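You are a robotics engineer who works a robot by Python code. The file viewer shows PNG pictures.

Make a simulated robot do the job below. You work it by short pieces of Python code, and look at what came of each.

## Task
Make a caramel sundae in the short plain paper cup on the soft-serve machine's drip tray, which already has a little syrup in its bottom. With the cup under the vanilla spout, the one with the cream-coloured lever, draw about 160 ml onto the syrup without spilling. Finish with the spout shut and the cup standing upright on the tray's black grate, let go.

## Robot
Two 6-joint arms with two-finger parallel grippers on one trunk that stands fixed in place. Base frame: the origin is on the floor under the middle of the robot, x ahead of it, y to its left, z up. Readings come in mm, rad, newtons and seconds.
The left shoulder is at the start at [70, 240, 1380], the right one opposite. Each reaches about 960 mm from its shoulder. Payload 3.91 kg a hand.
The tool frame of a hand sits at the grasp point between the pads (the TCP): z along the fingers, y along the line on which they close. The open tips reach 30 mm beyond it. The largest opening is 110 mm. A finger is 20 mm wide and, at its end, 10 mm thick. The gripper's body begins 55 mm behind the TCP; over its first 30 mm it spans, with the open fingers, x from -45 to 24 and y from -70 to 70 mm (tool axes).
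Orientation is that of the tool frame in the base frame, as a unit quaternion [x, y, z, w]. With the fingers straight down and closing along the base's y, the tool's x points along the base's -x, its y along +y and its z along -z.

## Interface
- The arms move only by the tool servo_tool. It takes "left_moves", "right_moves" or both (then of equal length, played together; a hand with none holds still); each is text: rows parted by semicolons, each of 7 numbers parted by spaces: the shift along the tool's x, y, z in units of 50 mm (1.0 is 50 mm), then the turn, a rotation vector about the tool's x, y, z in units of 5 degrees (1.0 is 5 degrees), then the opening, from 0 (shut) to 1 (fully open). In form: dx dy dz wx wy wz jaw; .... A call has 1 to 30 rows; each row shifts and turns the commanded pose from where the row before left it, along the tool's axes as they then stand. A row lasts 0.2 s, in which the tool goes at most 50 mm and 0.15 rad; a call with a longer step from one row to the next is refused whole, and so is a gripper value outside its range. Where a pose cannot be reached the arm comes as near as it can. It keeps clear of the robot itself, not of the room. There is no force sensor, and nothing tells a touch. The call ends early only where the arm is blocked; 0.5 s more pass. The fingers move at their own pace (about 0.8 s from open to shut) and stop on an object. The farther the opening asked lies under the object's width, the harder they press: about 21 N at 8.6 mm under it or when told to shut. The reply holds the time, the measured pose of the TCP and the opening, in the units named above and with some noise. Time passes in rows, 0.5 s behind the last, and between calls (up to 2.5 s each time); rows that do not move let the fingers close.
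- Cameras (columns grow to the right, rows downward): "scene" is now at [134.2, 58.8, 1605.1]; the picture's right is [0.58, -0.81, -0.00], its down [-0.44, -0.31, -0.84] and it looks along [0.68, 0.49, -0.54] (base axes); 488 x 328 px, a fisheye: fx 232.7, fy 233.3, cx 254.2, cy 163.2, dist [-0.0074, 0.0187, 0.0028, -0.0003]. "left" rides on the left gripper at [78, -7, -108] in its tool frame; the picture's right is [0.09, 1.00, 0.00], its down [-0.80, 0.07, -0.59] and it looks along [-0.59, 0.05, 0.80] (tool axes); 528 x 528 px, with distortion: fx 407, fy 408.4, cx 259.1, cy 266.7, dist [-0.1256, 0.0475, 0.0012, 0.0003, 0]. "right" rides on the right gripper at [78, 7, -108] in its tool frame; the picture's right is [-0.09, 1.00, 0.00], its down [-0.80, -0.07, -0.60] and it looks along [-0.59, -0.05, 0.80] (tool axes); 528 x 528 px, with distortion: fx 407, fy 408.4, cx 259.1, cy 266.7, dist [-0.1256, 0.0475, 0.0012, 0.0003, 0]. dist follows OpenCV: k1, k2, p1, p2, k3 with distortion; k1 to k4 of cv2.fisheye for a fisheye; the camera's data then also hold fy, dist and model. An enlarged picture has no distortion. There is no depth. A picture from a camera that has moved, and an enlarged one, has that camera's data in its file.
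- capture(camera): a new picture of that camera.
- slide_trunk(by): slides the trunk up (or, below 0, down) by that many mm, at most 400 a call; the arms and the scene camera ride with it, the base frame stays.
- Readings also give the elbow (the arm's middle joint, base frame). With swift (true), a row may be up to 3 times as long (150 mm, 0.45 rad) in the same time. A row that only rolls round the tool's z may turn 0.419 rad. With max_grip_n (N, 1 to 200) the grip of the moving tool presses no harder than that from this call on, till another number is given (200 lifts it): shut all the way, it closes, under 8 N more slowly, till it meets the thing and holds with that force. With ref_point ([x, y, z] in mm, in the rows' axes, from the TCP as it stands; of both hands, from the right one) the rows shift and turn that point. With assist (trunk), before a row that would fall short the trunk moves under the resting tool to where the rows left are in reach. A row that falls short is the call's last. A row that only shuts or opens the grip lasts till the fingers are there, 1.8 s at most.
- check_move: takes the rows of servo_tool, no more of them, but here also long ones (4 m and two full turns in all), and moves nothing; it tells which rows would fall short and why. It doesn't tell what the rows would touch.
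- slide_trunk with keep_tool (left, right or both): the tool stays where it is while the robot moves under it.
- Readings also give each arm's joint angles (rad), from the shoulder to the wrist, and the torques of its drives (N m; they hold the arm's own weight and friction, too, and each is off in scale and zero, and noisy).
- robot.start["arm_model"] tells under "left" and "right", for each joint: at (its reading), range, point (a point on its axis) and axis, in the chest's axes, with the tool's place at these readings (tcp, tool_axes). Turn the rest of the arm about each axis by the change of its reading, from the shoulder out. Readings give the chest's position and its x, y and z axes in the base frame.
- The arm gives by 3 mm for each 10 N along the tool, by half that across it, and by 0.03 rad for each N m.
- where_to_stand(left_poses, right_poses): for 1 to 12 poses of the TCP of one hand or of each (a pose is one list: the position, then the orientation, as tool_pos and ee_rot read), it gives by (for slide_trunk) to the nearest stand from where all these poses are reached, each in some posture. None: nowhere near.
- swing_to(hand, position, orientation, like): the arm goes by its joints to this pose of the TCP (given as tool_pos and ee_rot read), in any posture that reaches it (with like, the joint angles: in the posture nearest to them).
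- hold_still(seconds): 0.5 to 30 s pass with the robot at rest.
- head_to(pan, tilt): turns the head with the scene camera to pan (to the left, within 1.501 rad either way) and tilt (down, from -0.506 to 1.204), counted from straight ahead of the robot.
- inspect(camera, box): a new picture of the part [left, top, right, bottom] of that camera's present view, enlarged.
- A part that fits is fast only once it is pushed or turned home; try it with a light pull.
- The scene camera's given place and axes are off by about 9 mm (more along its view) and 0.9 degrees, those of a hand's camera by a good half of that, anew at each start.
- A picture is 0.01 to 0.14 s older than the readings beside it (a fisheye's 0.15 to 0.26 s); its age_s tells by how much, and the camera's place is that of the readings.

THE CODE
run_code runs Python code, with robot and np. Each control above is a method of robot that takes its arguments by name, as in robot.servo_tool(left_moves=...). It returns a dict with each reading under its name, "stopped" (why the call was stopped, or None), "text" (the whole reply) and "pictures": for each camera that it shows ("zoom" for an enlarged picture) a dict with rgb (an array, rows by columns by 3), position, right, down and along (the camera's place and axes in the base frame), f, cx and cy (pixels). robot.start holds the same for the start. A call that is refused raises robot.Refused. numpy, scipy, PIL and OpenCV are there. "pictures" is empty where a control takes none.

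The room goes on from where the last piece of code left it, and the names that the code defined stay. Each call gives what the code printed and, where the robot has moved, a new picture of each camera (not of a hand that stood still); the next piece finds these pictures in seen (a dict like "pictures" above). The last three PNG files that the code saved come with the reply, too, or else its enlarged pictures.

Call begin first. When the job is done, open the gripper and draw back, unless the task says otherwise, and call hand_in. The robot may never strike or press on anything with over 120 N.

Request:
begin()

```text
The code runs in /workdir/runs/start0.
time: 0.0
left_tool_pos: [387.0, 424.4, 1488.0]
left_ee_rot: [0.0, 1.0, 0.0, -0.001]
left_opening: 110.1
left_joint angles: [0.185, 2.482, 0.0, 1.932, 2.491, -1.466, 0.22]
left_joint torques: [7.22, 9.81, -0.08, -4.81, 0.05, 0.07, -0.15]
left_elbow: [29.8, 490.5, 1700.4]
right_tool_pos: [449.8, -379.0, 1296.1]
right_ee_rot: [0.0, 1.0, 0.0, 0.0]
right_opening: 109.9
right_joint angles: [-0.255, 2.532, 0.0, 2.112, -0.789, 0.895, -2.754]
right_joint torques: [12.73, 10.79, -0.6, -7.37, -0.02, 0.11, -0.21]
right_elbow: [174.6, -474.5, 1697.4]
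trunk travel left (down, up): [-875.0, 65.0]
chest position: [2.7, 0.5, 1378.7]
chest axes: [[1.0, 0.0, -0.0018], [0.0, 1.0, -0.0001], [0.0018, 0.0001, 1.0]]
head pan, tilt: [0.625, 0.565]
at 0 s; pictures: scene, right, left
```

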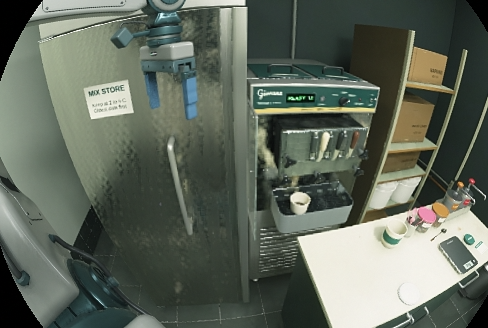

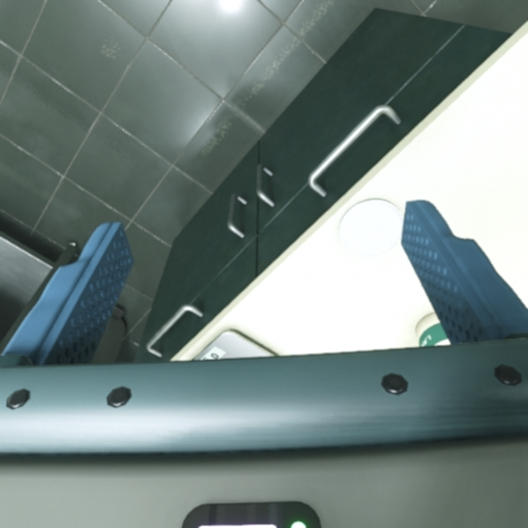

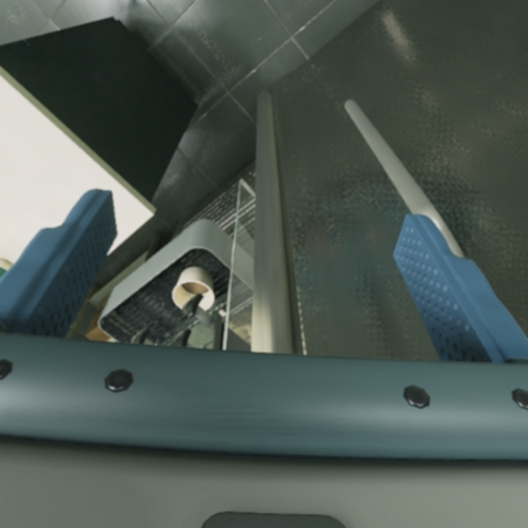

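```python
print(robot.start.keys())
print(robot.start['arm_model'])
for k,v in robot.start['pictures'].items():
    print(k,{a:b for a,b in v.items() if a!='rgb'})
r=robot.inspect(camera='scene',box=[240,60,400,240])
print(r['text'])
r=robot.inspect(camera='scene',box=[275,115,375,225])
r=robot.inspect(camera='scene',box=[360,170,488,310])
```

```text
dict_keys(['stopped', 'text', 'time', 'left_tool_pos', 'left_ee_rot', 'left_opening', 'left_joint angles', 'left_joint torques', 'left_elbow', 'right_tool_pos', 'right_ee_rot', 'right_opening', 'right_joint angles', 'right_joint torques', 'right_elbow', 'trunk travel left (down, up)', 'chest position', 'chest axes', 'head pan, tilt', 'pictures', 'arm_model'])
{'left': {'at': [0.18588, 2.48186, 0.0, 1.93243, 2.49128, -1.46643, 0.21974], 'range': [[-1.15192, 2.96706], [-0.40143, 2.56563], [0.0, 0.0], [0.03491, 2.51327], [-2.86234, 2.86234], [-2.00713, 2.00713], [-3.00197, 3.00197]], 'point': [[67.5, 165.6, 0.8], [67.5, 239.8, 0.8], [49.3, 315.2, 96.3], [26.7, 491.0, 322.9], [142.7, 477.5, 327.2], [380.4, 424.5, 302.7], [380.7, 424.4, 247.7]], 'axis': [[0.0, -1.0, -0.0001], [0.9824, 0.0, 0.1866], [0.0, 0.0, 0.0], [0.1143, 0.7903, -0.602], [-0.9711, 0.2168, 0.1002], [-0.2179, -0.976, -0.0005], [-0.004, 0.0004, 1.0]], 'slides': [False, False, False, False, False, False, False], 'tcp': [381.2, 424.4, 112.7], 'tool_axes': [[-1.0, 0.0001, -0.004], [0.0001, 1.0, -0.0004], [0.004, -0.0004, -1.0]]}, 'right': {'at': [-0.25482, 2.5323, 0.0, 2.11167, -0.78871, 0.89518, -2.75448], 'range': [[-1.15192, 2.96706], [-0.40143, 2.56563], [0.0, 0.0], [0.03491, 2.51327], [-2.86234, 2.86234], [-2.00713, 2.00713], [-3.00197, 3.00197]], 'point': [[67.5, -166.0, 0.8], [67.5, -240.2, 0.8], [92.7, -310.6, 98.4], [171.0, -474.9, 321.3], [267.9, -450.7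, 260.5], [445.2, -378.6, 107.9], [445.3, -378.6, 52.9]], 'axis': [[0.0, -1.0, -0.0001], [-0.9682, 0.0, 0.2503], [0.0, 0.0, 0.0], [0.1432, 0.82, 0.5542], [0.7243, 0.2948, -0.6233], [-0.3775, 0.926, -0.0008], [0.0027, 0.0002, -1.0]], 'slides': [False, False, False, False, False, False, False], 'tcp': [445.7, -378.5, -82.1], 'tool_axes': [[-1.0, 0.0, -0.0027], [0.0, 1.0, 0.0002], [0.0027, 0.0002, -1.0]]}}
scene {'position': array([ 134.2,   58.8, 1605.1]), 'right': array([ 0.5847, -0.8113, -0.001 ]), 'down': array([-0.4363, -0.3135, -0.8434]), 'along': array([ 0.6839,  0.4935, -0.5373]), 'f': 232.7, 'cx': 254.2, 'cy': 163.2, 'fy': 233.3, 'dist': array([-0.0074,  0.0187,  0.0028, -0.0003]), 'model': 'fisheye', 'age_s': 0.175}
right {'position': array([ 373.3, -371.5, 1404.6]), 'right': array([8.800e-02, 9.961e-01, 2.000e-04]), 'down': array([ 0.8011, -0.0708,  0.5943]), 'along': array([ 0.592 , -0.0521, -0.8043]), 'f': 407.0, 'cx': 259.1, 'cy': 266.7, 'fy': 408.4, 'dist': array([-0.1256,  0.0475,  0.0012,  0.0003,  0.    ]), 'model': 'radial', 'age_s': 0.021}
left {'position': array([ 308.6,  418.2, 1597.8]), 'right': array([-0.0876,  0.9961, -0.0019]), 'down': array([0.8013, 0.0717, 0.594 ]), 'along': array([ 0.5919,  0.0506, -0.8044]), 'f': 407.0, 'cx': 259.1, 'cy': 266.7, 'fy': 408.4, 'dist': array([-0.1256,  0.0475,  0.0012,  0.0003,  0.    ]), 'model': 'radial', 'age_s': 0.015}
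2.21 times; it has an f, cx and cy of its own
at 0 s; pictures: 002_zoom.png, 003_zoom.png, 004_zoom.png
```

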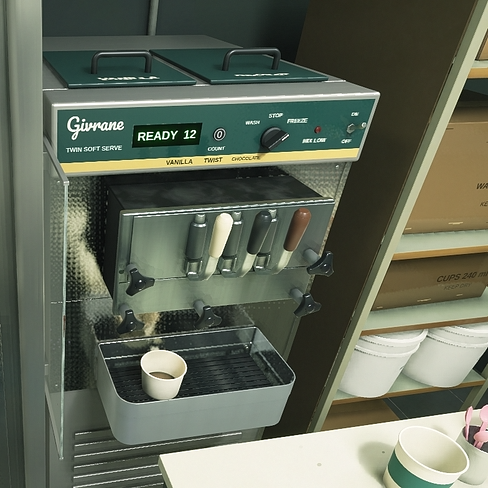

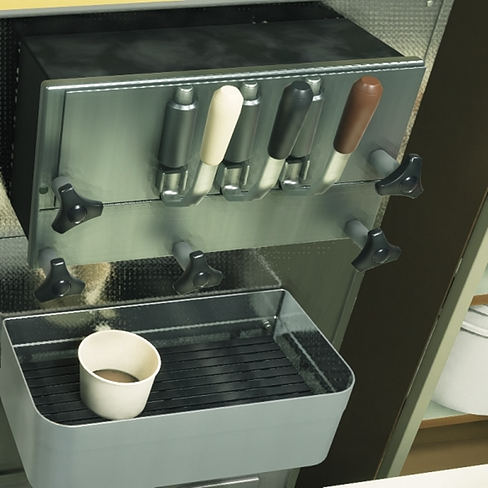

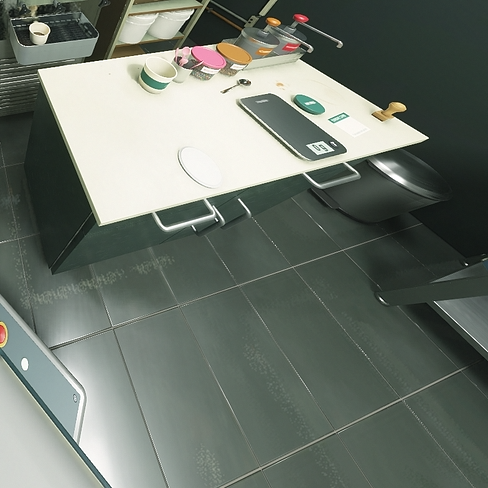

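```python
import cv2, json
from PIL import Image
from scipy.spatial.transform import Rotation as Rot
np.set_printoptions(precision=3,suppress=True,linewidth=150)
def ray(p,u,v):
    fy=p.get('fy',p['f']); K=np.array([[p['f'],0,p['cx']],[0,fy,p['cy']],[0,0,1.]])
    pt=np.array([[[u,v]]],float)
    if p.get('model')=='fisheye':
        x,y=cv2.fisheye.undistortPoints(pt,K,np.array(p['dist'],float))[0,0]
    elif p.get('dist') is not None:
        x,y=cv2.undistortPointsIter(pt,K,np.array(p['dist'],float),None,None,(3,100,1e-9))[0,0]
    else:
        x,y=(u-p['cx'])/p['f'],(v-p['cy'])/fy
    d=x*np.array(p['right'])+y*np.array(p['down'])+np.array(p['along'])
    return np.array(p['position'],float),d/np.linalg.norm(d)
def proj(p,X):
    X=np.atleast_2d(np.array(X,float))-p['position']
    c=np.stack([X@p['right'],X@p['down'],X@p['along']],1)
    fy=p.get('fy',p['f']); K=np.array([[p['f'],0,p['cx']],[0,fy,p['cy']],[0,0,1.]])
    if p.get('model')=='fisheye':
        o=cv2.fisheye.projectPoints(c[None],np.zeros(3),np.zeros(3),K,np.array(p['dist'],float))[0][0]
    else:
        o=cv2.projectPoints(c,np.zeros(3),np.zeros(3),K,np.array(p['dist'],float) if p.get('dist') is not None else None)[0][:,0]
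    return o
def tri(obs):
    A=np.zeros((3,3));b=np.zeros(3);rs=[]
    for p,u,v in obs:
        o,d=ray(p,u,v);M=np.eye(3)-np.outer(d,d);A+=M;b+=M@o;rs.append((o,M))
    X=np.linalg.solve(A,b)
    return X,[round(float(np.linalg.norm(M@(X-o))),1) for o,M in rs]
def onz(p,u,v,z):
    o,d=ray(p,u,v);return o+d*(z-o[2])/d[2]
P={}
def save(name,p,scale=1):
    P[name]=p
    im=Image.fromarray(p['rgb'])
    if scale!=1: im=im.resize((int(im.width*scale),int(im.height*scale)),Image.LANCZOS)
    im.save(name+'.png')
def zoom(name,cam,box,scale=1):
    r=robot.inspect(camera=cam,box=box);p=r['pictures']['zoom'];save(name,p,scale);return p
for k,v in robot.start['pictures'].items(): P['s0_'+k]=v
p=zoom('z0','scene',[275,115,375,225],2)
print({a:b for a,b in p.items() if a!='rgb'})
r=robot.head_to(pan=-0.3,tilt=0.7)
print(r['text'])
print(r['pictures'].keys())
```

```text
{'position': array([ 134.2,   58.8, 1605.1]), 'right': array([ 0.585, -0.811, -0.001]), 'down': array([-0.436, -0.314, -0.843]), 'along': array([ 0.684,  0.493, -0.537]), 'f': 918.7, 'cx': -67.3, 'cy': 212.4, 'age_s': 0.175}
time: 1.6
left_tool_pos: [387.2, 424.8, 1487.9]
left_ee_rot: [0.0, 1.0, 0.0, -0.001]
left_opening: 110.1
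left_joint angles: [0.185, 2.48, 0.0, 1.932, 2.491, -1.468, 0.22]
left_joint torques: [6.61, 10.01, -0.17, -4.67, -0.01, 0.0, -0.15]
left_elbow: [29.4, 492.1, 1702.3]
right_tool_pos: [449.9, -379.1, 1295.9]
right_ee_rot: [0.0, 1.0, 0.0, 0.0]
right_opening: 109.9
right_joint angles: [-0.257, 2.532, 0.0, 2.11, -0.789, 0.895, -2.756]
right_joint torques: [12.73, 10.38, -0.92, -7.55, -0.08, 0.18, -0.18]
right_elbow: [174.6, -474.5, 1697.4]
trunk travel left (down, up): [-875.0, 65.0]
chest position: [2.8, 0.5, 1378.7]
chest axes: [[1.0, 0.0, -0.0019], [0.0, 1.0, -0.0001], [0.0019, 0.0001, 1.0]]
head pan, tilt: [-0.3, 0.7]
dict_keys([])
at 2 s; pictures: scene, z0.png
```

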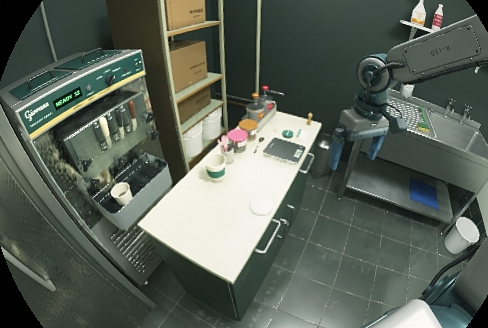

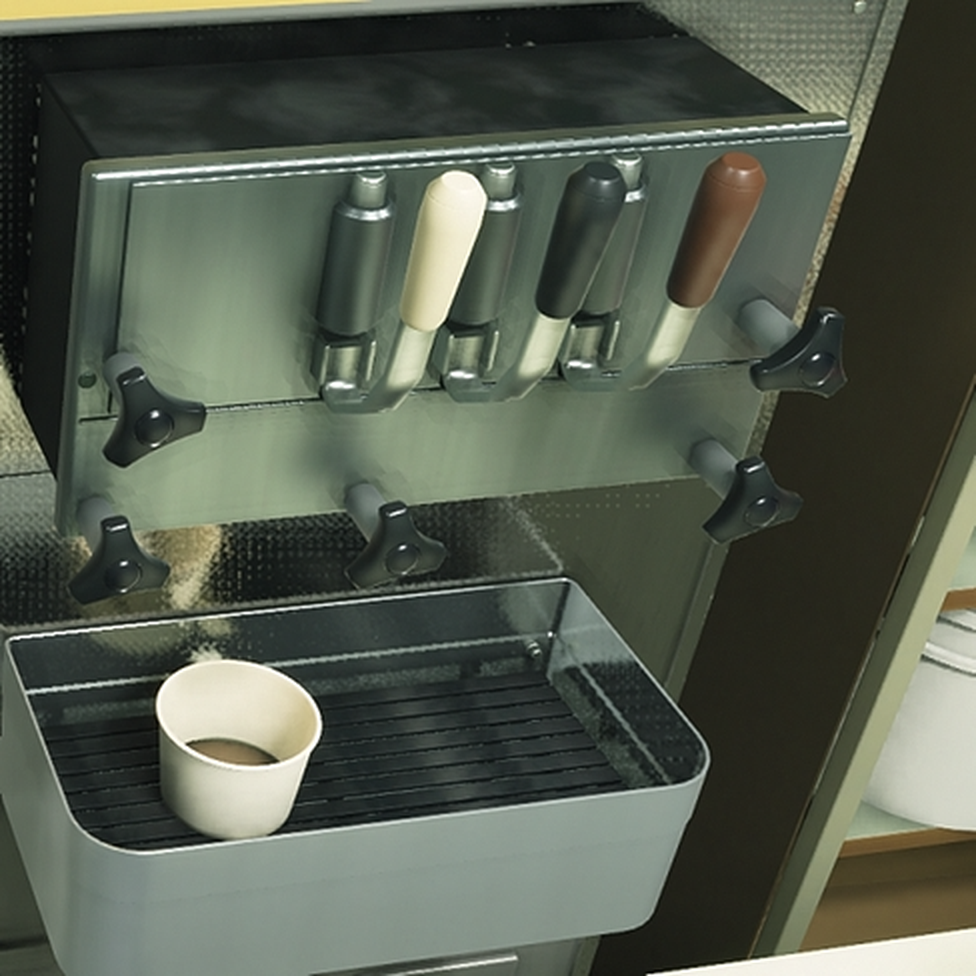

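```python
P['s1']=seen['scene']
zoom('a','scene',[260,110,330,170],1.5)
zoom('b','scene',[190,80,290,190],1.5)
zoom('c','scene',[0,40,170,240],2)
```

```text
at 2 s; pictures: a.png, b.png, c.png
```

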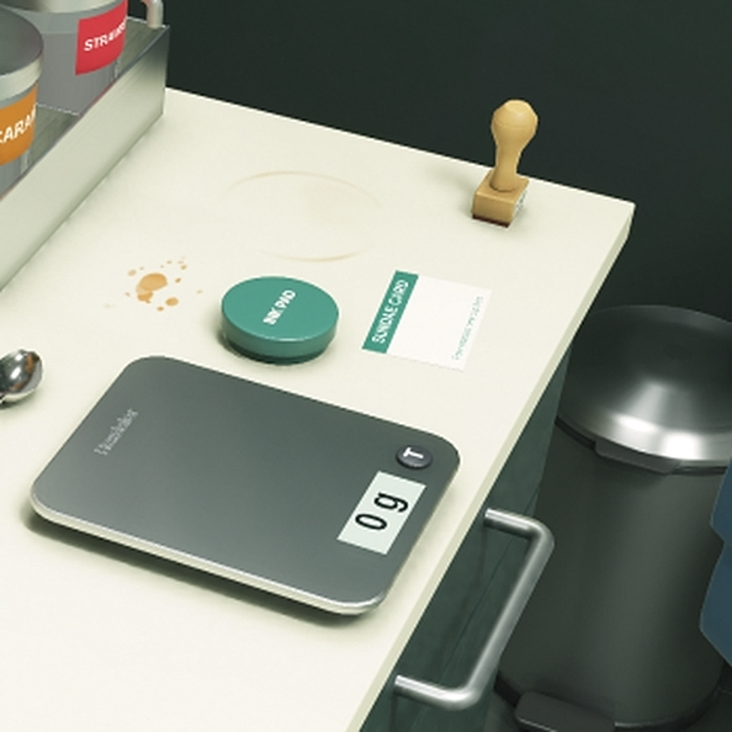

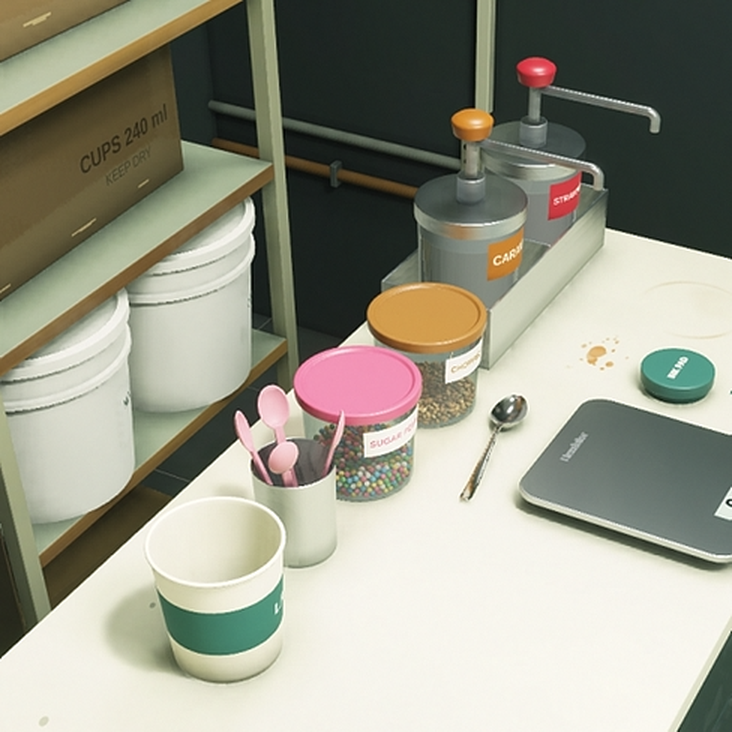

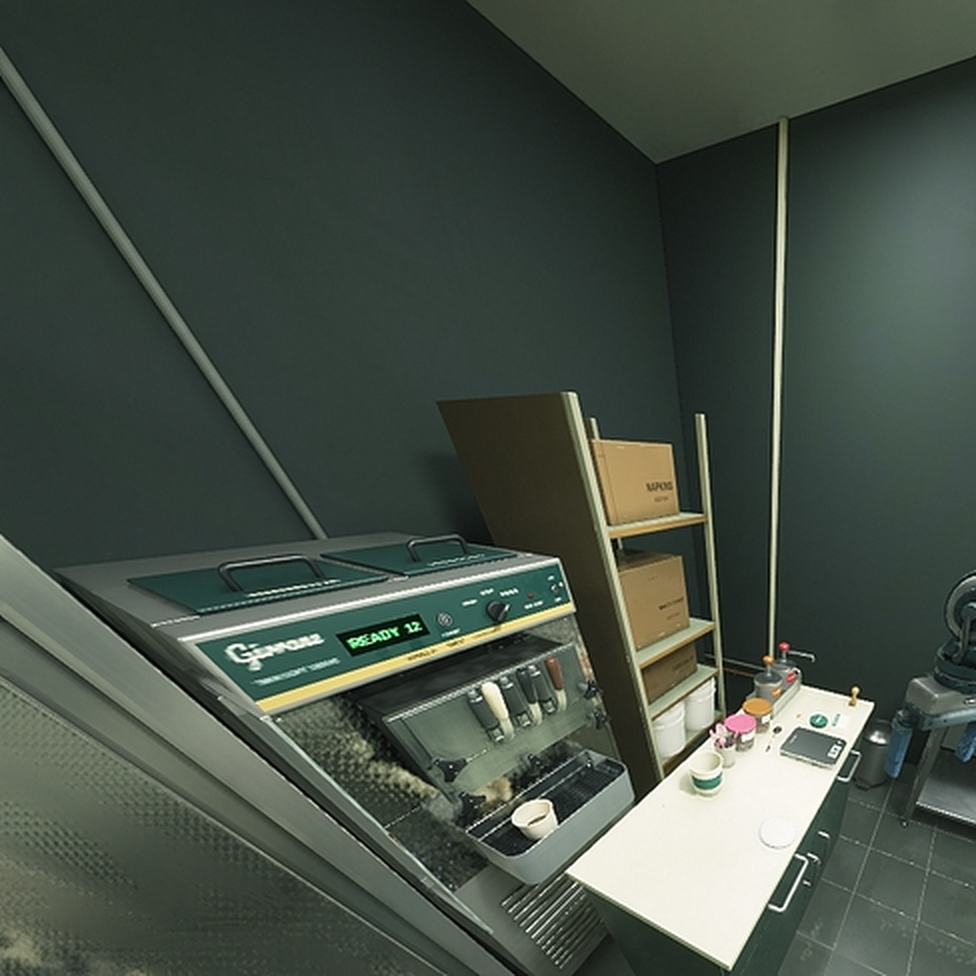

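```python
robot.head_to(pan=0.3,tilt=0.55)
zoom('l0','left',[90,160,290,360],2)
z0=P['z0']
print('cup',tri([(z0,239/2,710/2),(P['s0_left'],193,289)]))
print('table corner',tri([(P['s0_scene'],298,237),(P['s0_left'],157,211)]))
```

```text
cup (array([845.748, 329.251, 959.087]), [0.8, 0.8])
table corner (array([698.182, 254.352, 906.051]), [3.4, 3.4])
at 3 s; pictures: scene, l0.png
```

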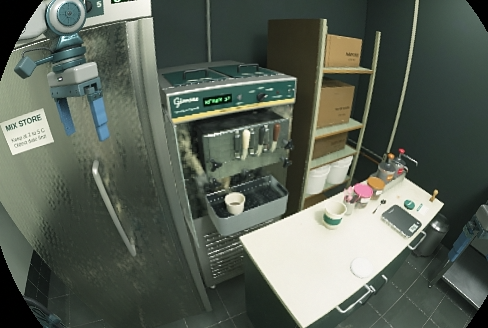

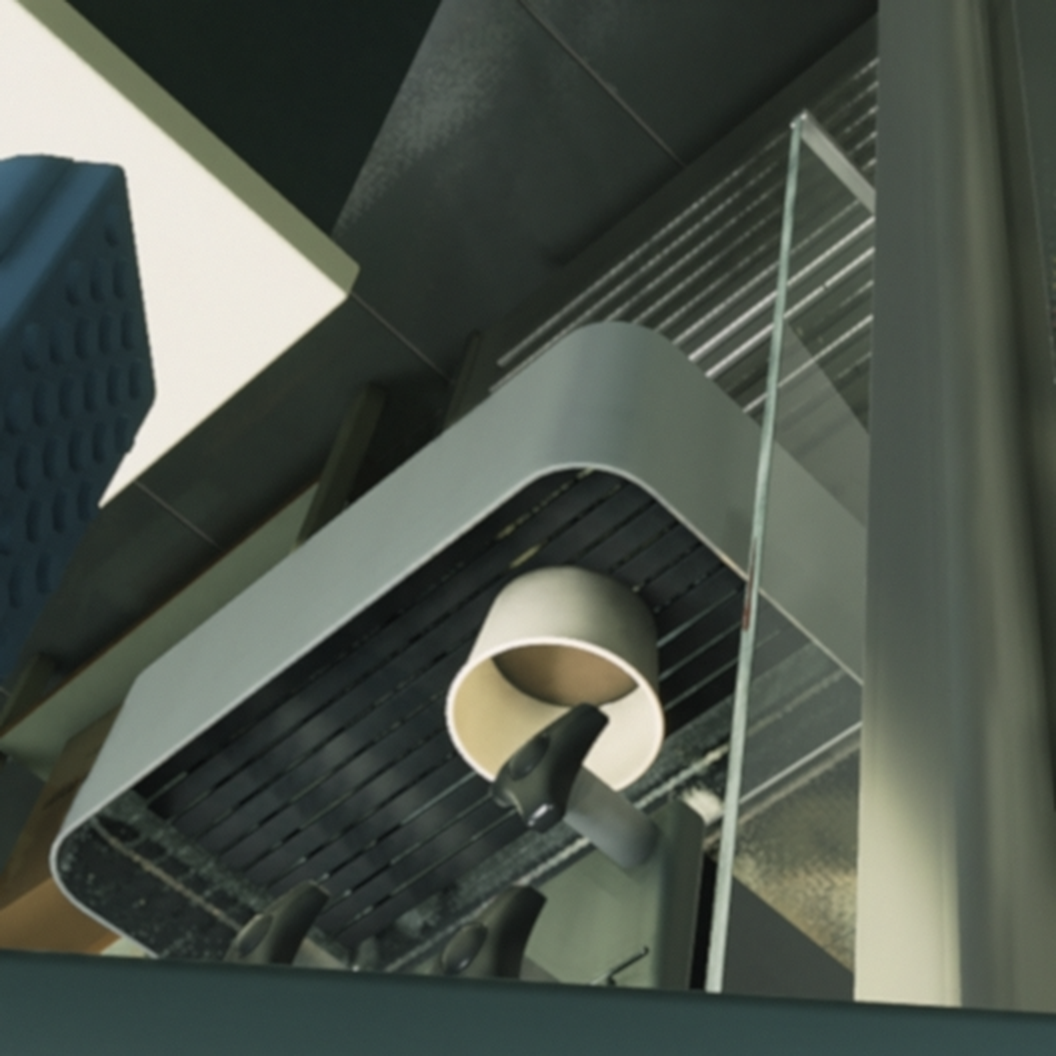

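```python
P['s2']=seen['scene']
zoom('z2','scene',[190,105,300,235],2)
print('handle bottom',tri([(P['s0_scene'],189,233),(P['s0_left'],349,104)]))
for uv in [(298,237),(335,327)]:
    print(onz(P['s0_scene'],*uv,906))
for uv in [(139,224),(233,282),(321,124),(278,113)]:
    print(onz(P['s1'],*uv,906))
print('fridge base',onz(P['s0_scene'],248,304,0),onz(P['s0_left'],268,92,0),onz(P['s0_left'],378,0,0))
```

```text
handle bottom (array([449.662, 575.871, 945.957]), [11.4, 11.4])
[694.163 255.045 906.   ]
[434.704 -18.026 906.   ]
[706.547 255.168 906.   ]
[407.312 -43.121 906.   ]
[1145.863 -757.627  906.   ]
[1339.454 -556.029  906.   ]
fridge base [658.167 492.07    0.   ] [666.862 480.357   0.   ] [319.806 824.611   0.   ]
at 3 s; pictures: z2.png
```

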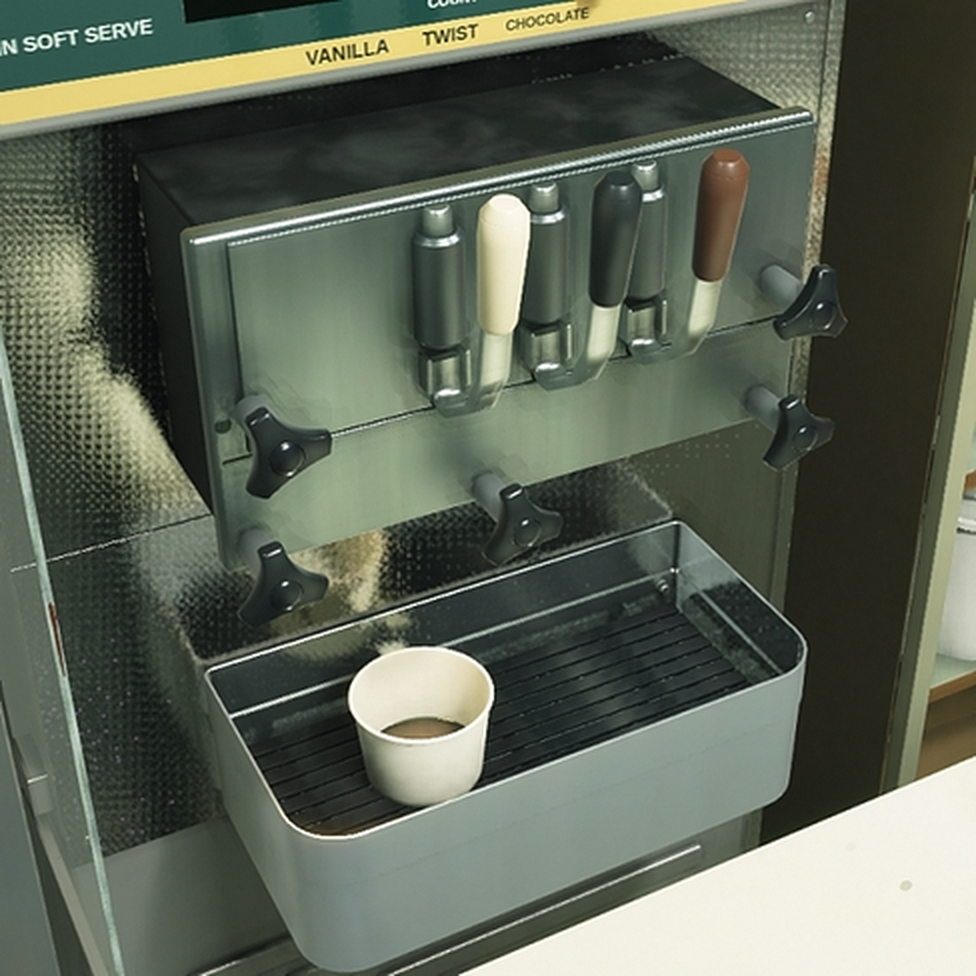

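```python
r=robot.slide_trunk(by=-300)
print(r['text'])
r=robot.head_to(pan=0.3,tilt=0.25)
p=robot.capture(camera='scene')['pictures']['scene'];P['s3']=p
print(p['position'])
c=proj(p,[900,300,1080])[0];print(c)
zoom('z3','scene',[int(c[0]-65),int(c[1]-70),int(c[0]+65),int(c[1]+70)],2)
```

```text
time: 7.4
left_tool_pos: [387.8, 425.5, 1191.3]
left_ee_rot: [0.0, 1.0, 0.0, -0.001]
left_opening: 110.1
left_joint angles: [0.183, 2.478, 0.0, 1.934, 2.487, -1.464, 0.222]
left_joint torques: [6.13, 9.07, -0.13, -4.23, -0.03, 0.07, -0.15]
left_elbow: [30.9, 495.4, 1403.2]
right_tool_pos: [450.1, -378.1, 995.4]
right_ee_rot: [0.0, 1.0, 0.0, 0.0]
right_opening: 109.9
right_joint angles: [-0.26, 2.534, 0.0, 2.112, -0.789, 0.89, -2.752]
right_joint torques: [12.6, 11.17, -0.66, -7.61, 0.07, 0.07, -0.26]
right_elbow: [177.6, -474.7, 1403.0]
trunk travel left (down, up): [-575.0, 365.0]
chest position: [2.4, 0.6, 1081.4]
chest axes: [[1.0, 0.0, -0.0019], [0.0, 1.0, -0.0002], [0.0019, 0.0002, 1.0]]
head pan, tilt: [0.298, 0.55]
[ 153.5   31.3 1340. ]
[243.857 178.087]
at 9 s; pictures: scene, right, left, z3.png
```

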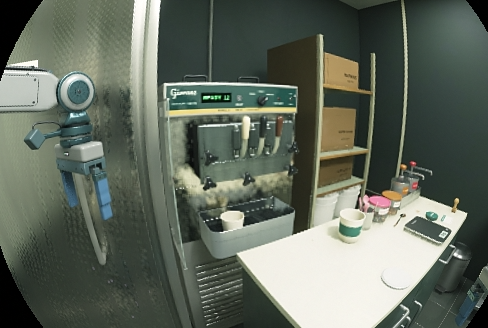

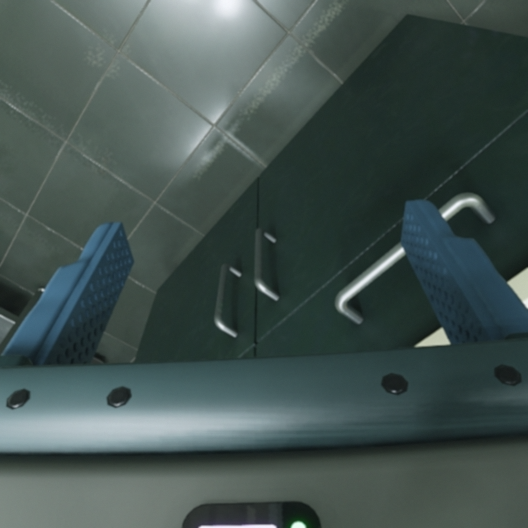

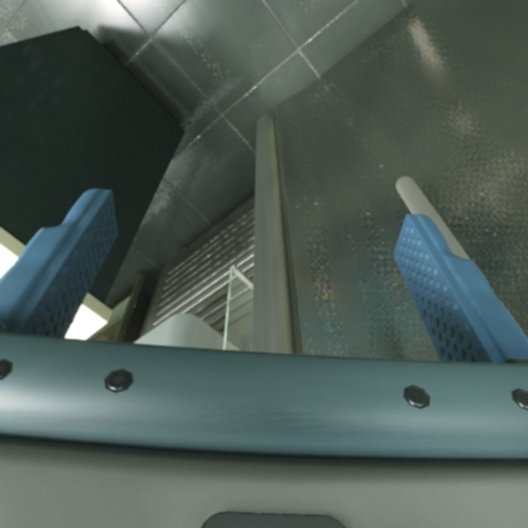

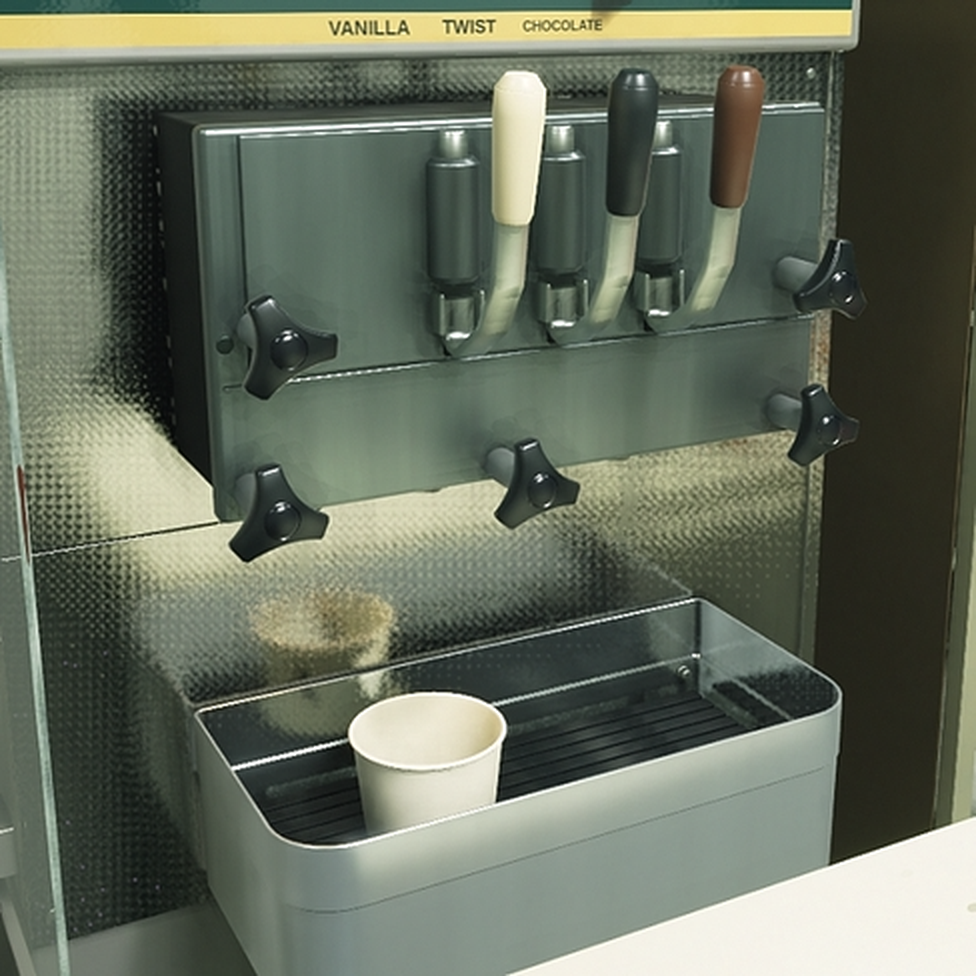

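```python
r=robot.slide_trunk(by=-300)
r=robot.head_to(pan=0.3,tilt=0.0)
p=robot.capture(camera='scene')['pictures']['scene'];P['s4']=p
print(p['position'])
c=proj(p,[900,300,1080])[0];print(c)
zoom('z4','scene',[int(c[0]-65),int(c[1]-70),int(c[0]+65),int(c[1]+70)],2)
```

```text
[ 150.1   30.4 1064.9]
[243.38  158.692]
at 14 s; pictures: scene, right, left, z4.png
```

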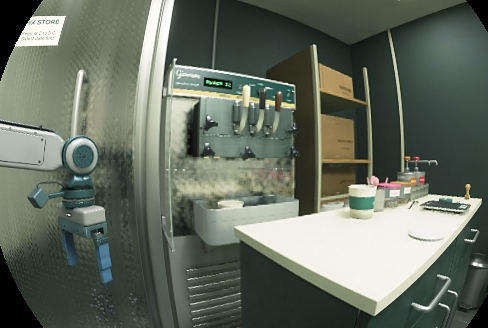

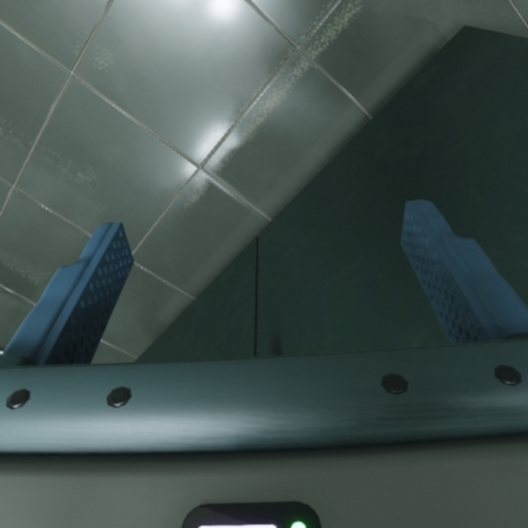

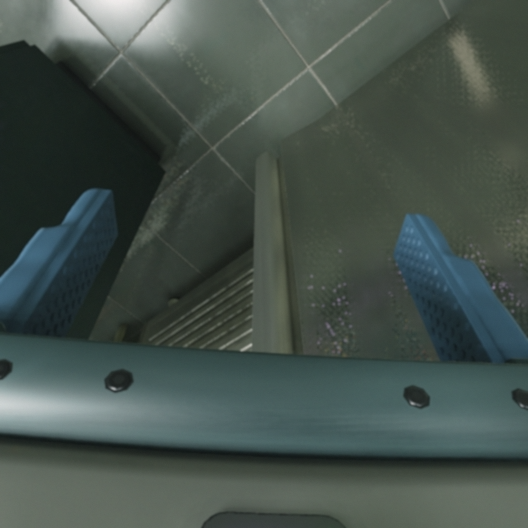

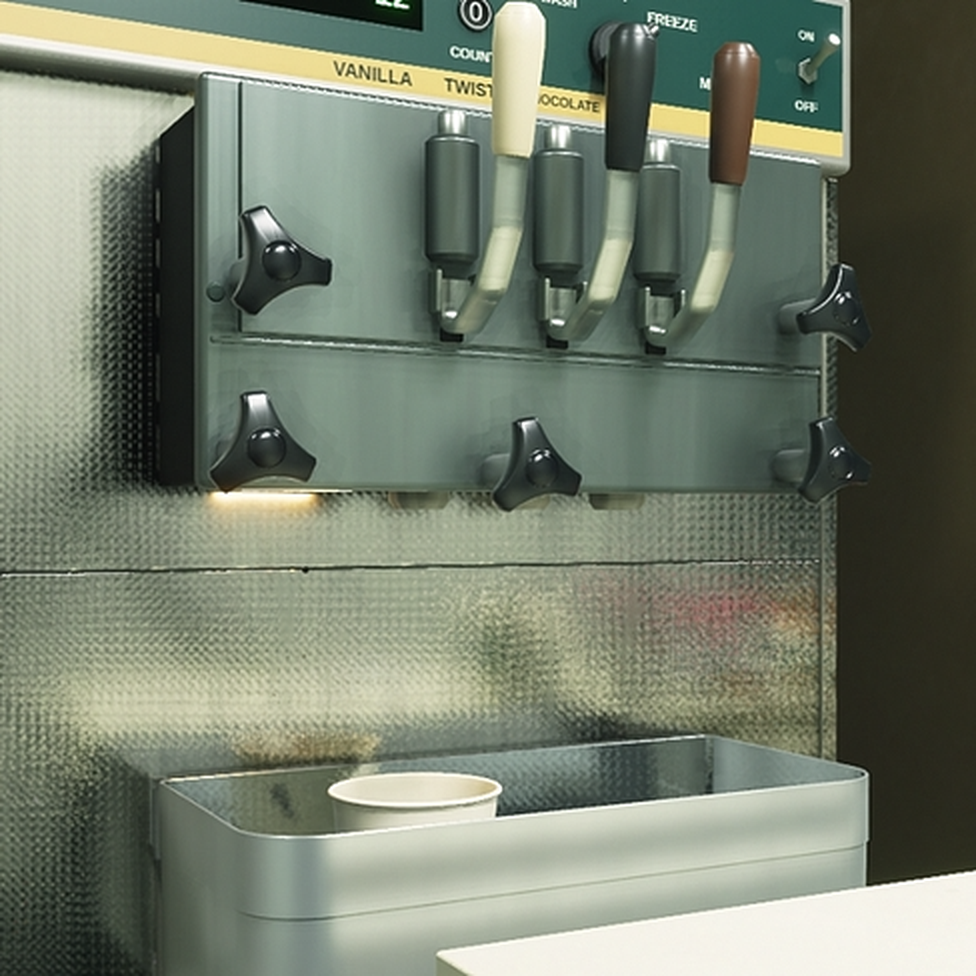

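```python
zoom('z4b','scene',[220,145,280,185],2)
def T(name,**kw):
    obs=[(P[k],(v[0]-0.5)/2,(v[1]-0.5)/2) for k,v in kw.items()]
    X,e=tri(obs); print(name,X.round(1),'  m',toM(X).round(1),e); return X
ang=np.radians(45)
def toM(X): 
    X=np.array(X,float);n=np.array([np.cos(ang),np.sin(ang),0]);l=np.array([-np.sin(ang),np.cos(ang),0])
    return np.array([X@n,X@l,X[2]])
T('knob UL',z2=(287,459),z3=(289,349),z4=(281,260))
T('knob LL',z2=(284,596),z3=(282,520),z4=(265,447))
T('knob LM',z2=(522,531),z3=(542,488),z4=(543,467))
T('knob LR',z2=(803,438),z3=(830,428),z4=(843,464))
T('van top',z2=(504,203),z3=(520,73),z4=(520,3))
T('van bottom',z2=(497,327),z3=(513,222),z4=(512,155))
T('choc top',z2=(727,157),z3=(739,68),z4=(736,43))
T('choc bottom',z2=(711,275),z3=(727,205),z4=(727,183))
T('van piston top',z2=(438,208),z3=(453,130),z4=(453,111))
T('choc piston top',z2=(647,166),z3=(662,122),z4=(660,141))
T('van pivot',z2=(452,398),z3=(457,337),z4=(451,324))
T('cup rim',z2=(421,693),z3=(428,730),z4=(415,790))
T('tray BL',z2=(206,670),z3=(196,711),z4=(162,781))
T('tray BR',z2=(678,521),z3=(699,598),z4=(711,735))
T('head TL',z2=(186,236),z3=(198,127),z4=(198,74))
T('head TR',z2=(812,115),z3=(824,105),z4=(821,160))
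T('head BL',z2=(228,572),z3=(218,521),z4=(197,489))
```

```text
knob UL [ 749.1  348.8 1182. ]   m [ 776.4 -283.  1182. ] [2.0, 0.9, 1.1]
knob LL [ 747.7  356.5 1099.9]   m [ 780.8 -276.6 1099.9] [3.0, 1.4, 1.6]
knob LM [ 845.3  261.2 1093.6]   m [ 782.5 -413.  1093.6] [4.3, 1.3, 3.0]
knob LR [ 975.6  132.9 1098.9]   m [ 783.8 -595.9 1098.9] [3.4, 1.4, 2.6]
van top [ 803.   255.9 1303.1]   m [ 748.8 -386.8 1303.1] [1.6, 0.8, 0.8]
van bottom [ 809.1  262.3 1235.6]   m [ 757.6 -386.6 1235.6] [2.1, 1.1, 1.1]
choc top [ 886.8  172.4 1302.5]   m [ 748.9 -505.2 1302.5] [0.7, 0.1, 0.7]
choc bottom [ 893.8  178.2 1235.4]   m [ 758.  -506.  1235.4] [1.1, 0.5, 0.7]
van piston top [ 855.   309.  1271.9]   m [ 823.  -386.1 1271.9] [1.3, 0.7, 0.6]
choc piston top [ 939.3  223.8 1271. ]   m [ 822.4 -506.  1271. ] [1.7, 0.9, 0.8]
van pivot [ 852.   307.1 1166.1]   m [ 819.5 -385.3 1166.1] [1.6, 1.8, 1.5]
cup rim [885.5 344.2 926.2]   m [ 869.5 -382.7  926.2] [3.2, 1.2, 2.1]
tray BL [865.2 482.8 927.4]   m [ 953.2 -270.4  927.4] [2.7, 0.8, 2.0]
tray BR [1110.6  234.   930.3]   m [ 950.8 -619.9  930.3] [3.4, 0.7, 2.8]
head TL [ 778.9  406.5 1277.3]   m [ 838.3 -263.3 1277.3] [1.1, 1.2, 0.1]
head TR [1026.   150.8 1275.5]   m [ 832.1 -618.8 1275.5] [3.0, 1.1, 1.8]
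head BL [ 778.   407.3 1082.8]   m [ 838.1 -262.1 1082.8] [1.0, 1.0, 0.7]
at 14 s; pictures: z4b.png
```

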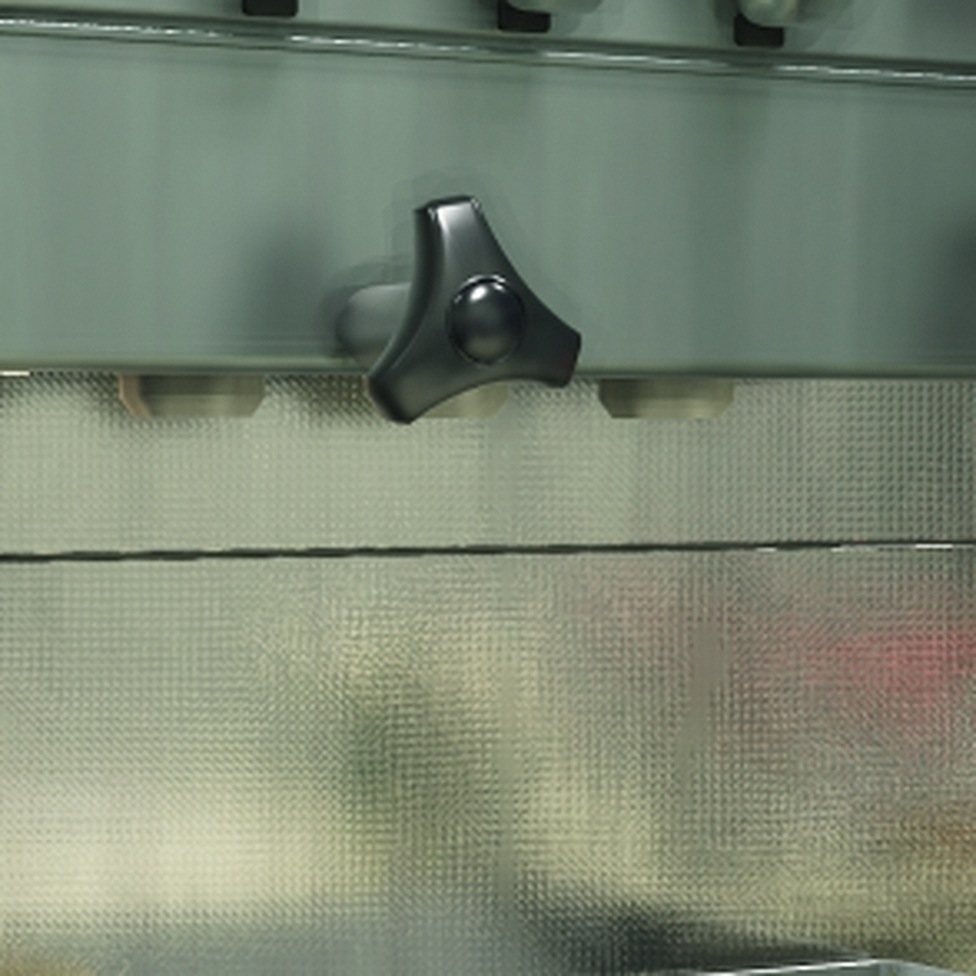

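```python
N=np.array([np.cos(ang),np.sin(ang),0]);L=np.array([-np.sin(ang),np.cos(ang),0]);Z=np.array([0,0,1.])
def fromM(m): return m[0]*N+m[1]*L+m[2]*Z
def onplane(p,u,v,nrm,c):
    o,d=ray(p,u,v);return o+d*(c-o@nrm)/(d@nrm)
def pl(k,u,v,nrm,c,s=2): return toM(onplane(P[k],(u+0.5)/s-0.5,(v+0.5)/s-0.5,nrm,c)).round(1)
print('van spout',pl('z4b',192,416,L,-386.3),pl('z4b',120,380,N,865),pl('z4b',264,380,N,865))
print('choc spout',pl('z4b',666,416,L,-505.8))
for uv in [(349,693),(494,693),(421,647),(421,741)]: print('rim',pl('z2',*uv,Z,926))
for uv in [(520,3),(512,155),(508,230),(488,295),(465,330),(451,324),(450,270),(450,340)]: print('lever',pl('z4',*uv,L,-386.3))
print('lever width',pl('z4',493,30,N,750),pl('z4',547,30,N,750),pl('z4',492,150,N,757),pl('z4',532,150,N,757))
for uv in [(330,836),(550,759),(780,677),(285,815),(806,650)]: print('tray rim',pl('z2',*uv,Z,928))
T('guard mark',z2=(57,640),z3=(24,515))
T('table corner',z4=(438,953),z2=(0,0)) if 0 else None
print(toM(tri([(P['s0_scene'],298,237),(P['s3'],237.5,254),(P['s4'],234,227)])[0]))
print(toM(tri([(P['s0_left'],241,180),(P['s3'],183,269),(P['s4'],171,248)])[0]))
print(toM([70,240,0]),toM([70,-240,0]))
```

```text
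van spout [ 866.9 -386.3 1074.1] [ 865.  -368.9 1081.7] [ 865.  -402.5 1082. ]
choc spout [ 867.9 -505.8 1074.7]
rim [ 892.5 -340.4  926. ]
rim [ 850.1 -420.4  926. ]
rim [ 913.  -398.4  926. ]
rim [ 831.1 -362.3  926. ]
lever [ 746.  -386.3 1302.2]
lever [ 754.4 -386.3 1235.1]
lever [ 758.7 -386.3 1201.4]
lever [ 780.7 -386.3 1174.4]
lever [ 807.5 -386.3 1160.9]
lever [ 824.7 -386.3 1165.9]
lever [ 825.9 -386.3 1193. ]
lever [ 826.  -386.3 1158. ]
lever width [ 750.  -374.7 1289.3] [ 750.  -402.1 1293.5] [ 757.  -377.4 1236.9] [ 757.  -397.8 1239.3]
tray rim [ 781.4 -284.9  928. ]
tray rim [ 779.  -422.6  928. ]
tray rim [ 777.3 -585.4  928. ]
tray rim [ 808.7 -268.2  928. ]
tray rim [ 791.7 -615.4  928. ]
guard mark [ 653.6  425.2 1127.5]   m [ 762.9 -161.5 1127.5] [1.5, 1.5]
[ 677.099 -315.193  897.573]
[ 751.767 -159.09   834.377]
[219.203 120.208   0.   ] [-120.208 -219.203    0.   ]
at 14 s; pictures: none, as the robot has not moved
```

```python
r=robot.slide_trunk(by=300); r=robot.slide_trunk(by=280)
r=robot.head_to(pan=0.3,tilt=0.55); S=r
AM=robot.start['arm_model']
def fk(hand,q,chest):
    m=AM[hand];R=np.eye(3);t=np.zeros(3);pts=[]
    for i in range(7):
        a=np.array(m['axis'][i]);p=np.array(m['point'][i]);pts.append(R@p+t+chest)
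        if np.linalg.norm(a)<.1: continue
        Ri=Rot.from_rotvec(a/np.linalg.norm(a)*(q[i]-m['at'][i])).as_matrix()
        t=t+R@(p-Ri@p);R=R@Ri
    return R@np.array(m['tcp'])+t+chest,R@np.array(m['tool_axes']).T,np.array(pts)
from scipy.optimize import least_squares
def iks(hand,pos,R,chest,n=40):
    rg=np.array(AM[hand]['range']);idx=[0,1,3,4,5,6];out=[];rs=np.random.RandomState(0)
    def full(x): q=np.zeros(7);q[idx]=x;return q
    def f(x):
        p,RR,_=fk(hand,full(x),chest);return np.r_[(p-pos)/200,Rot.from_matrix(RR@R.T).as_rotvec()]
    for k in range(n):
        s=least_squares(f,rs.uniform(rg[idx,0],rg[idx,1]),bounds=(rg[idx,0],rg[idx,1]),max_nfev=60)
        if s.cost<1e-6 and not any(np.abs(full(s.x)-o).max()<0.02 for o in out): out.append(full(s.x))
    return out
def Rtool(pitch,yaw=0,roll=0):
    # pitch down, yaw to the left of the machine's normal, degrees
    a=np.radians(yaw);p=np.radians(pitch);h=N*np.cos(a)+L*np.sin(a)
    z=h*np.cos(p)-Z*np.sin(p);x=h*np.sin(p)+Z*np.cos(p)
    return np.stack([x,np.cross(z,x),z],1)@Rot.from_euler('z',roll,degrees=True).as_matrix()
chest=np.array(S['chest position']);print(S['text'])
for hand,m,R in [('right',(620,-386,1340),Rtool(25)),('right',(750,-386,1278),Rtool(25)),('right',(690,-386,1200),Rtool(-15)),('left',(700,-290,1100),Rtool(20,-35)),('left',(600,-220,1200),Rtool(20,-35))]:
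    print(hand,m)
    for q in iks(hand,fromM(m),R,chest,25):
        pts=fk(hand,q,chest)[2];print('  ',q.round(2),'elbow',toM(pts[3]).round(),'wrist',toM(pts[5]).round())
```

```text
time: 23.9
left_tool_pos: [386.8, 425.6, 1469.7]
left_ee_rot: [0.0, 1.0, 0.0, -0.001]
left_opening: 110.1
left_joint angles: [0.187, 2.485, 0.0, 1.93, 2.494, -1.47, 0.216]
left_joint torques: [6.96, 9.88, 0.03, -4.88, 0.06, 0.01, -0.22]
left_elbow: [28.6, 490.5, 1682.3]
right_tool_pos: [450.1, -377.9, 1274.6]
right_ee_rot: [0.0, 1.0, 0.0, 0.0]
right_opening: 109.9
right_joint angles: [-0.253, 2.532, 0.0, 2.11, -0.785, 0.899, -2.758]
right_joint torques: [13.04, 11.15, -0.76, -7.26, -0.02, 0.16, -0.22]
right_elbow: [174.3, -473.5, 1677.1]
trunk travel left (down, up): [-855.0, 85.0]
chest position: [1.5, 0.1, 1357.5]
chest axes: [[1.0, 0.0, -0.0019], [0.0, 1.0, -0.0001], [0.0019, 0.0001, 1.0]]
head pan, tilt: [0.298, 0.55]
right (620, -386, 1340)
right (750, -386, 1278)
right (690, -386, 1200)
left (700, -290, 1100)
   [ 0.32  0.06  0.    1.86 -0.15 -0.97 -2.95] elbow [340.  33. 976.] wrist [ 554. -187. 1165.]
left (600, -220, 1200)
at 24 s; pictures: scene, right, left
```

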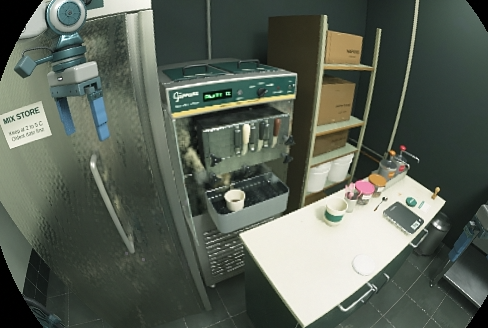

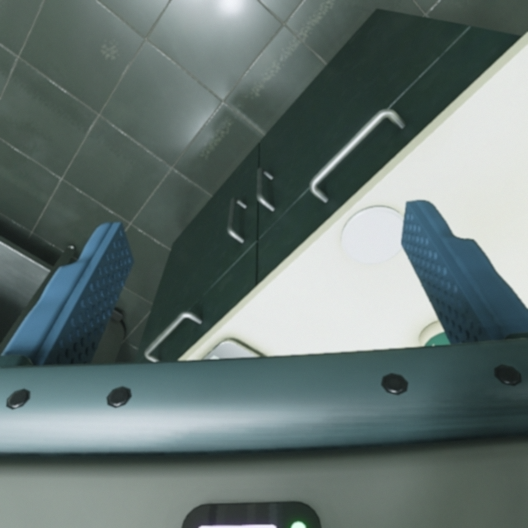

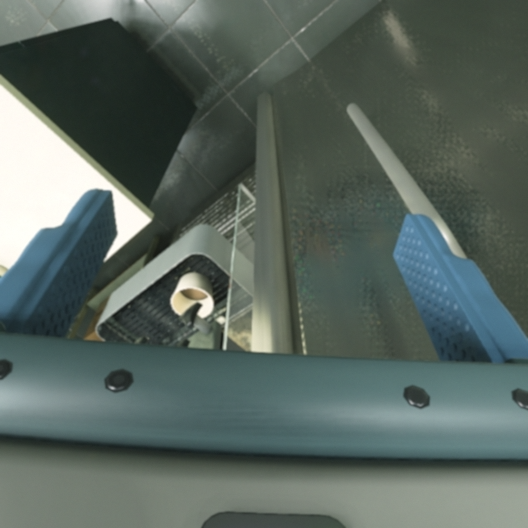

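```python
for h in ['left','right']:
    p,R,pts=fk(h,S[h+'_joint angles'],chest);print(p,S[h+'_tool_pos'],Rot.from_matrix(R).as_quat(),pts[3])
def iks(hand,pos,R,chest,n=40,tol=1e-5,verbose=False):
    rg=np.array(AM[hand]['range']);idx=[0,1,3,4,5,6];out=[];rs=np.random.RandomState(0);best=None
    def full(x): q=np.zeros(7);q[idx]=x;return q
    def f(x):
        p,RR,_=fk(hand,full(x),chest);return np.r_[(p-pos)/200,Rot.from_matrix(RR@R.T).as_rotvec()]
    for k in range(n):
        s=least_squares(f,rs.uniform(rg[idx,0],rg[idx,1]),bounds=(rg[idx,0],rg[idx,1]),max_nfev=100)
        if best is None or s.cost<best.cost: best=s
        if s.cost<tol and not any(np.abs(full(s.x)-o).max()<0.02 for o in out): out.append(full(s.x))
    if not out: print('   none; best',best.cost,full(best.x),best.fun)
    return out
def pose(m,R): return [float(v) for v in np.r_[fromM(m),Rot.from_matrix(R).as_quat()]]
for hand,m,R in [('right',(620,-386,1340),Rtool(25)),('right',(750,-386,1278),Rtool(25)),('right',(690,-386,1200),Rtool(-15))]:
    print(hand,m,robot.where_to_stand(right_poses=[pose(m,R)])['text'])
    for q in iks(hand,fromM(m),R,chest,15):
        pts=fk(hand,q,chest)[2];print('  ',q.round(2),'elbow',toM(pts[3]).round(),'wrist',toM(pts[5]).round())
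```

```text
[ 382.192  424.441 1471.817] [386.8, 425.6, 1469.7] [0.001 1.    0.    0.001] [  27.692  490.081 1681.127]
[ 447.101 -378.517 1276.4  ] [450.1, -377.9, 1274.6] [-0.     1.     0.001  0.001] [ 171.899 -474.901 1678.92 ]
right (620, -386, 1340) by: None
   none; best 0.08394984753428925 [ 1.02  -0.401  0.     1.324  0.543 -1.479  2.654] [ 0.181 -0.252  0.019  0.082  0.077  0.242]
right (750, -386, 1278) by: None
   none; best 0.09874600205478024 [ 1.549 -0.401  0.     0.035 -2.198  0.825 -0.968] [ 0.253 -0.205 -0.001  0.081  0.099  0.274]
right (690, -386, 1200) by: None
   none; best 0.06356126180616628 [ 0.804 -0.401  0.     0.836 -1.523  0.768 -1.798] [ 0.169 -0.197 -0.061 -0.008 -0.076  0.224]
at 24 s; pictures: scene
```

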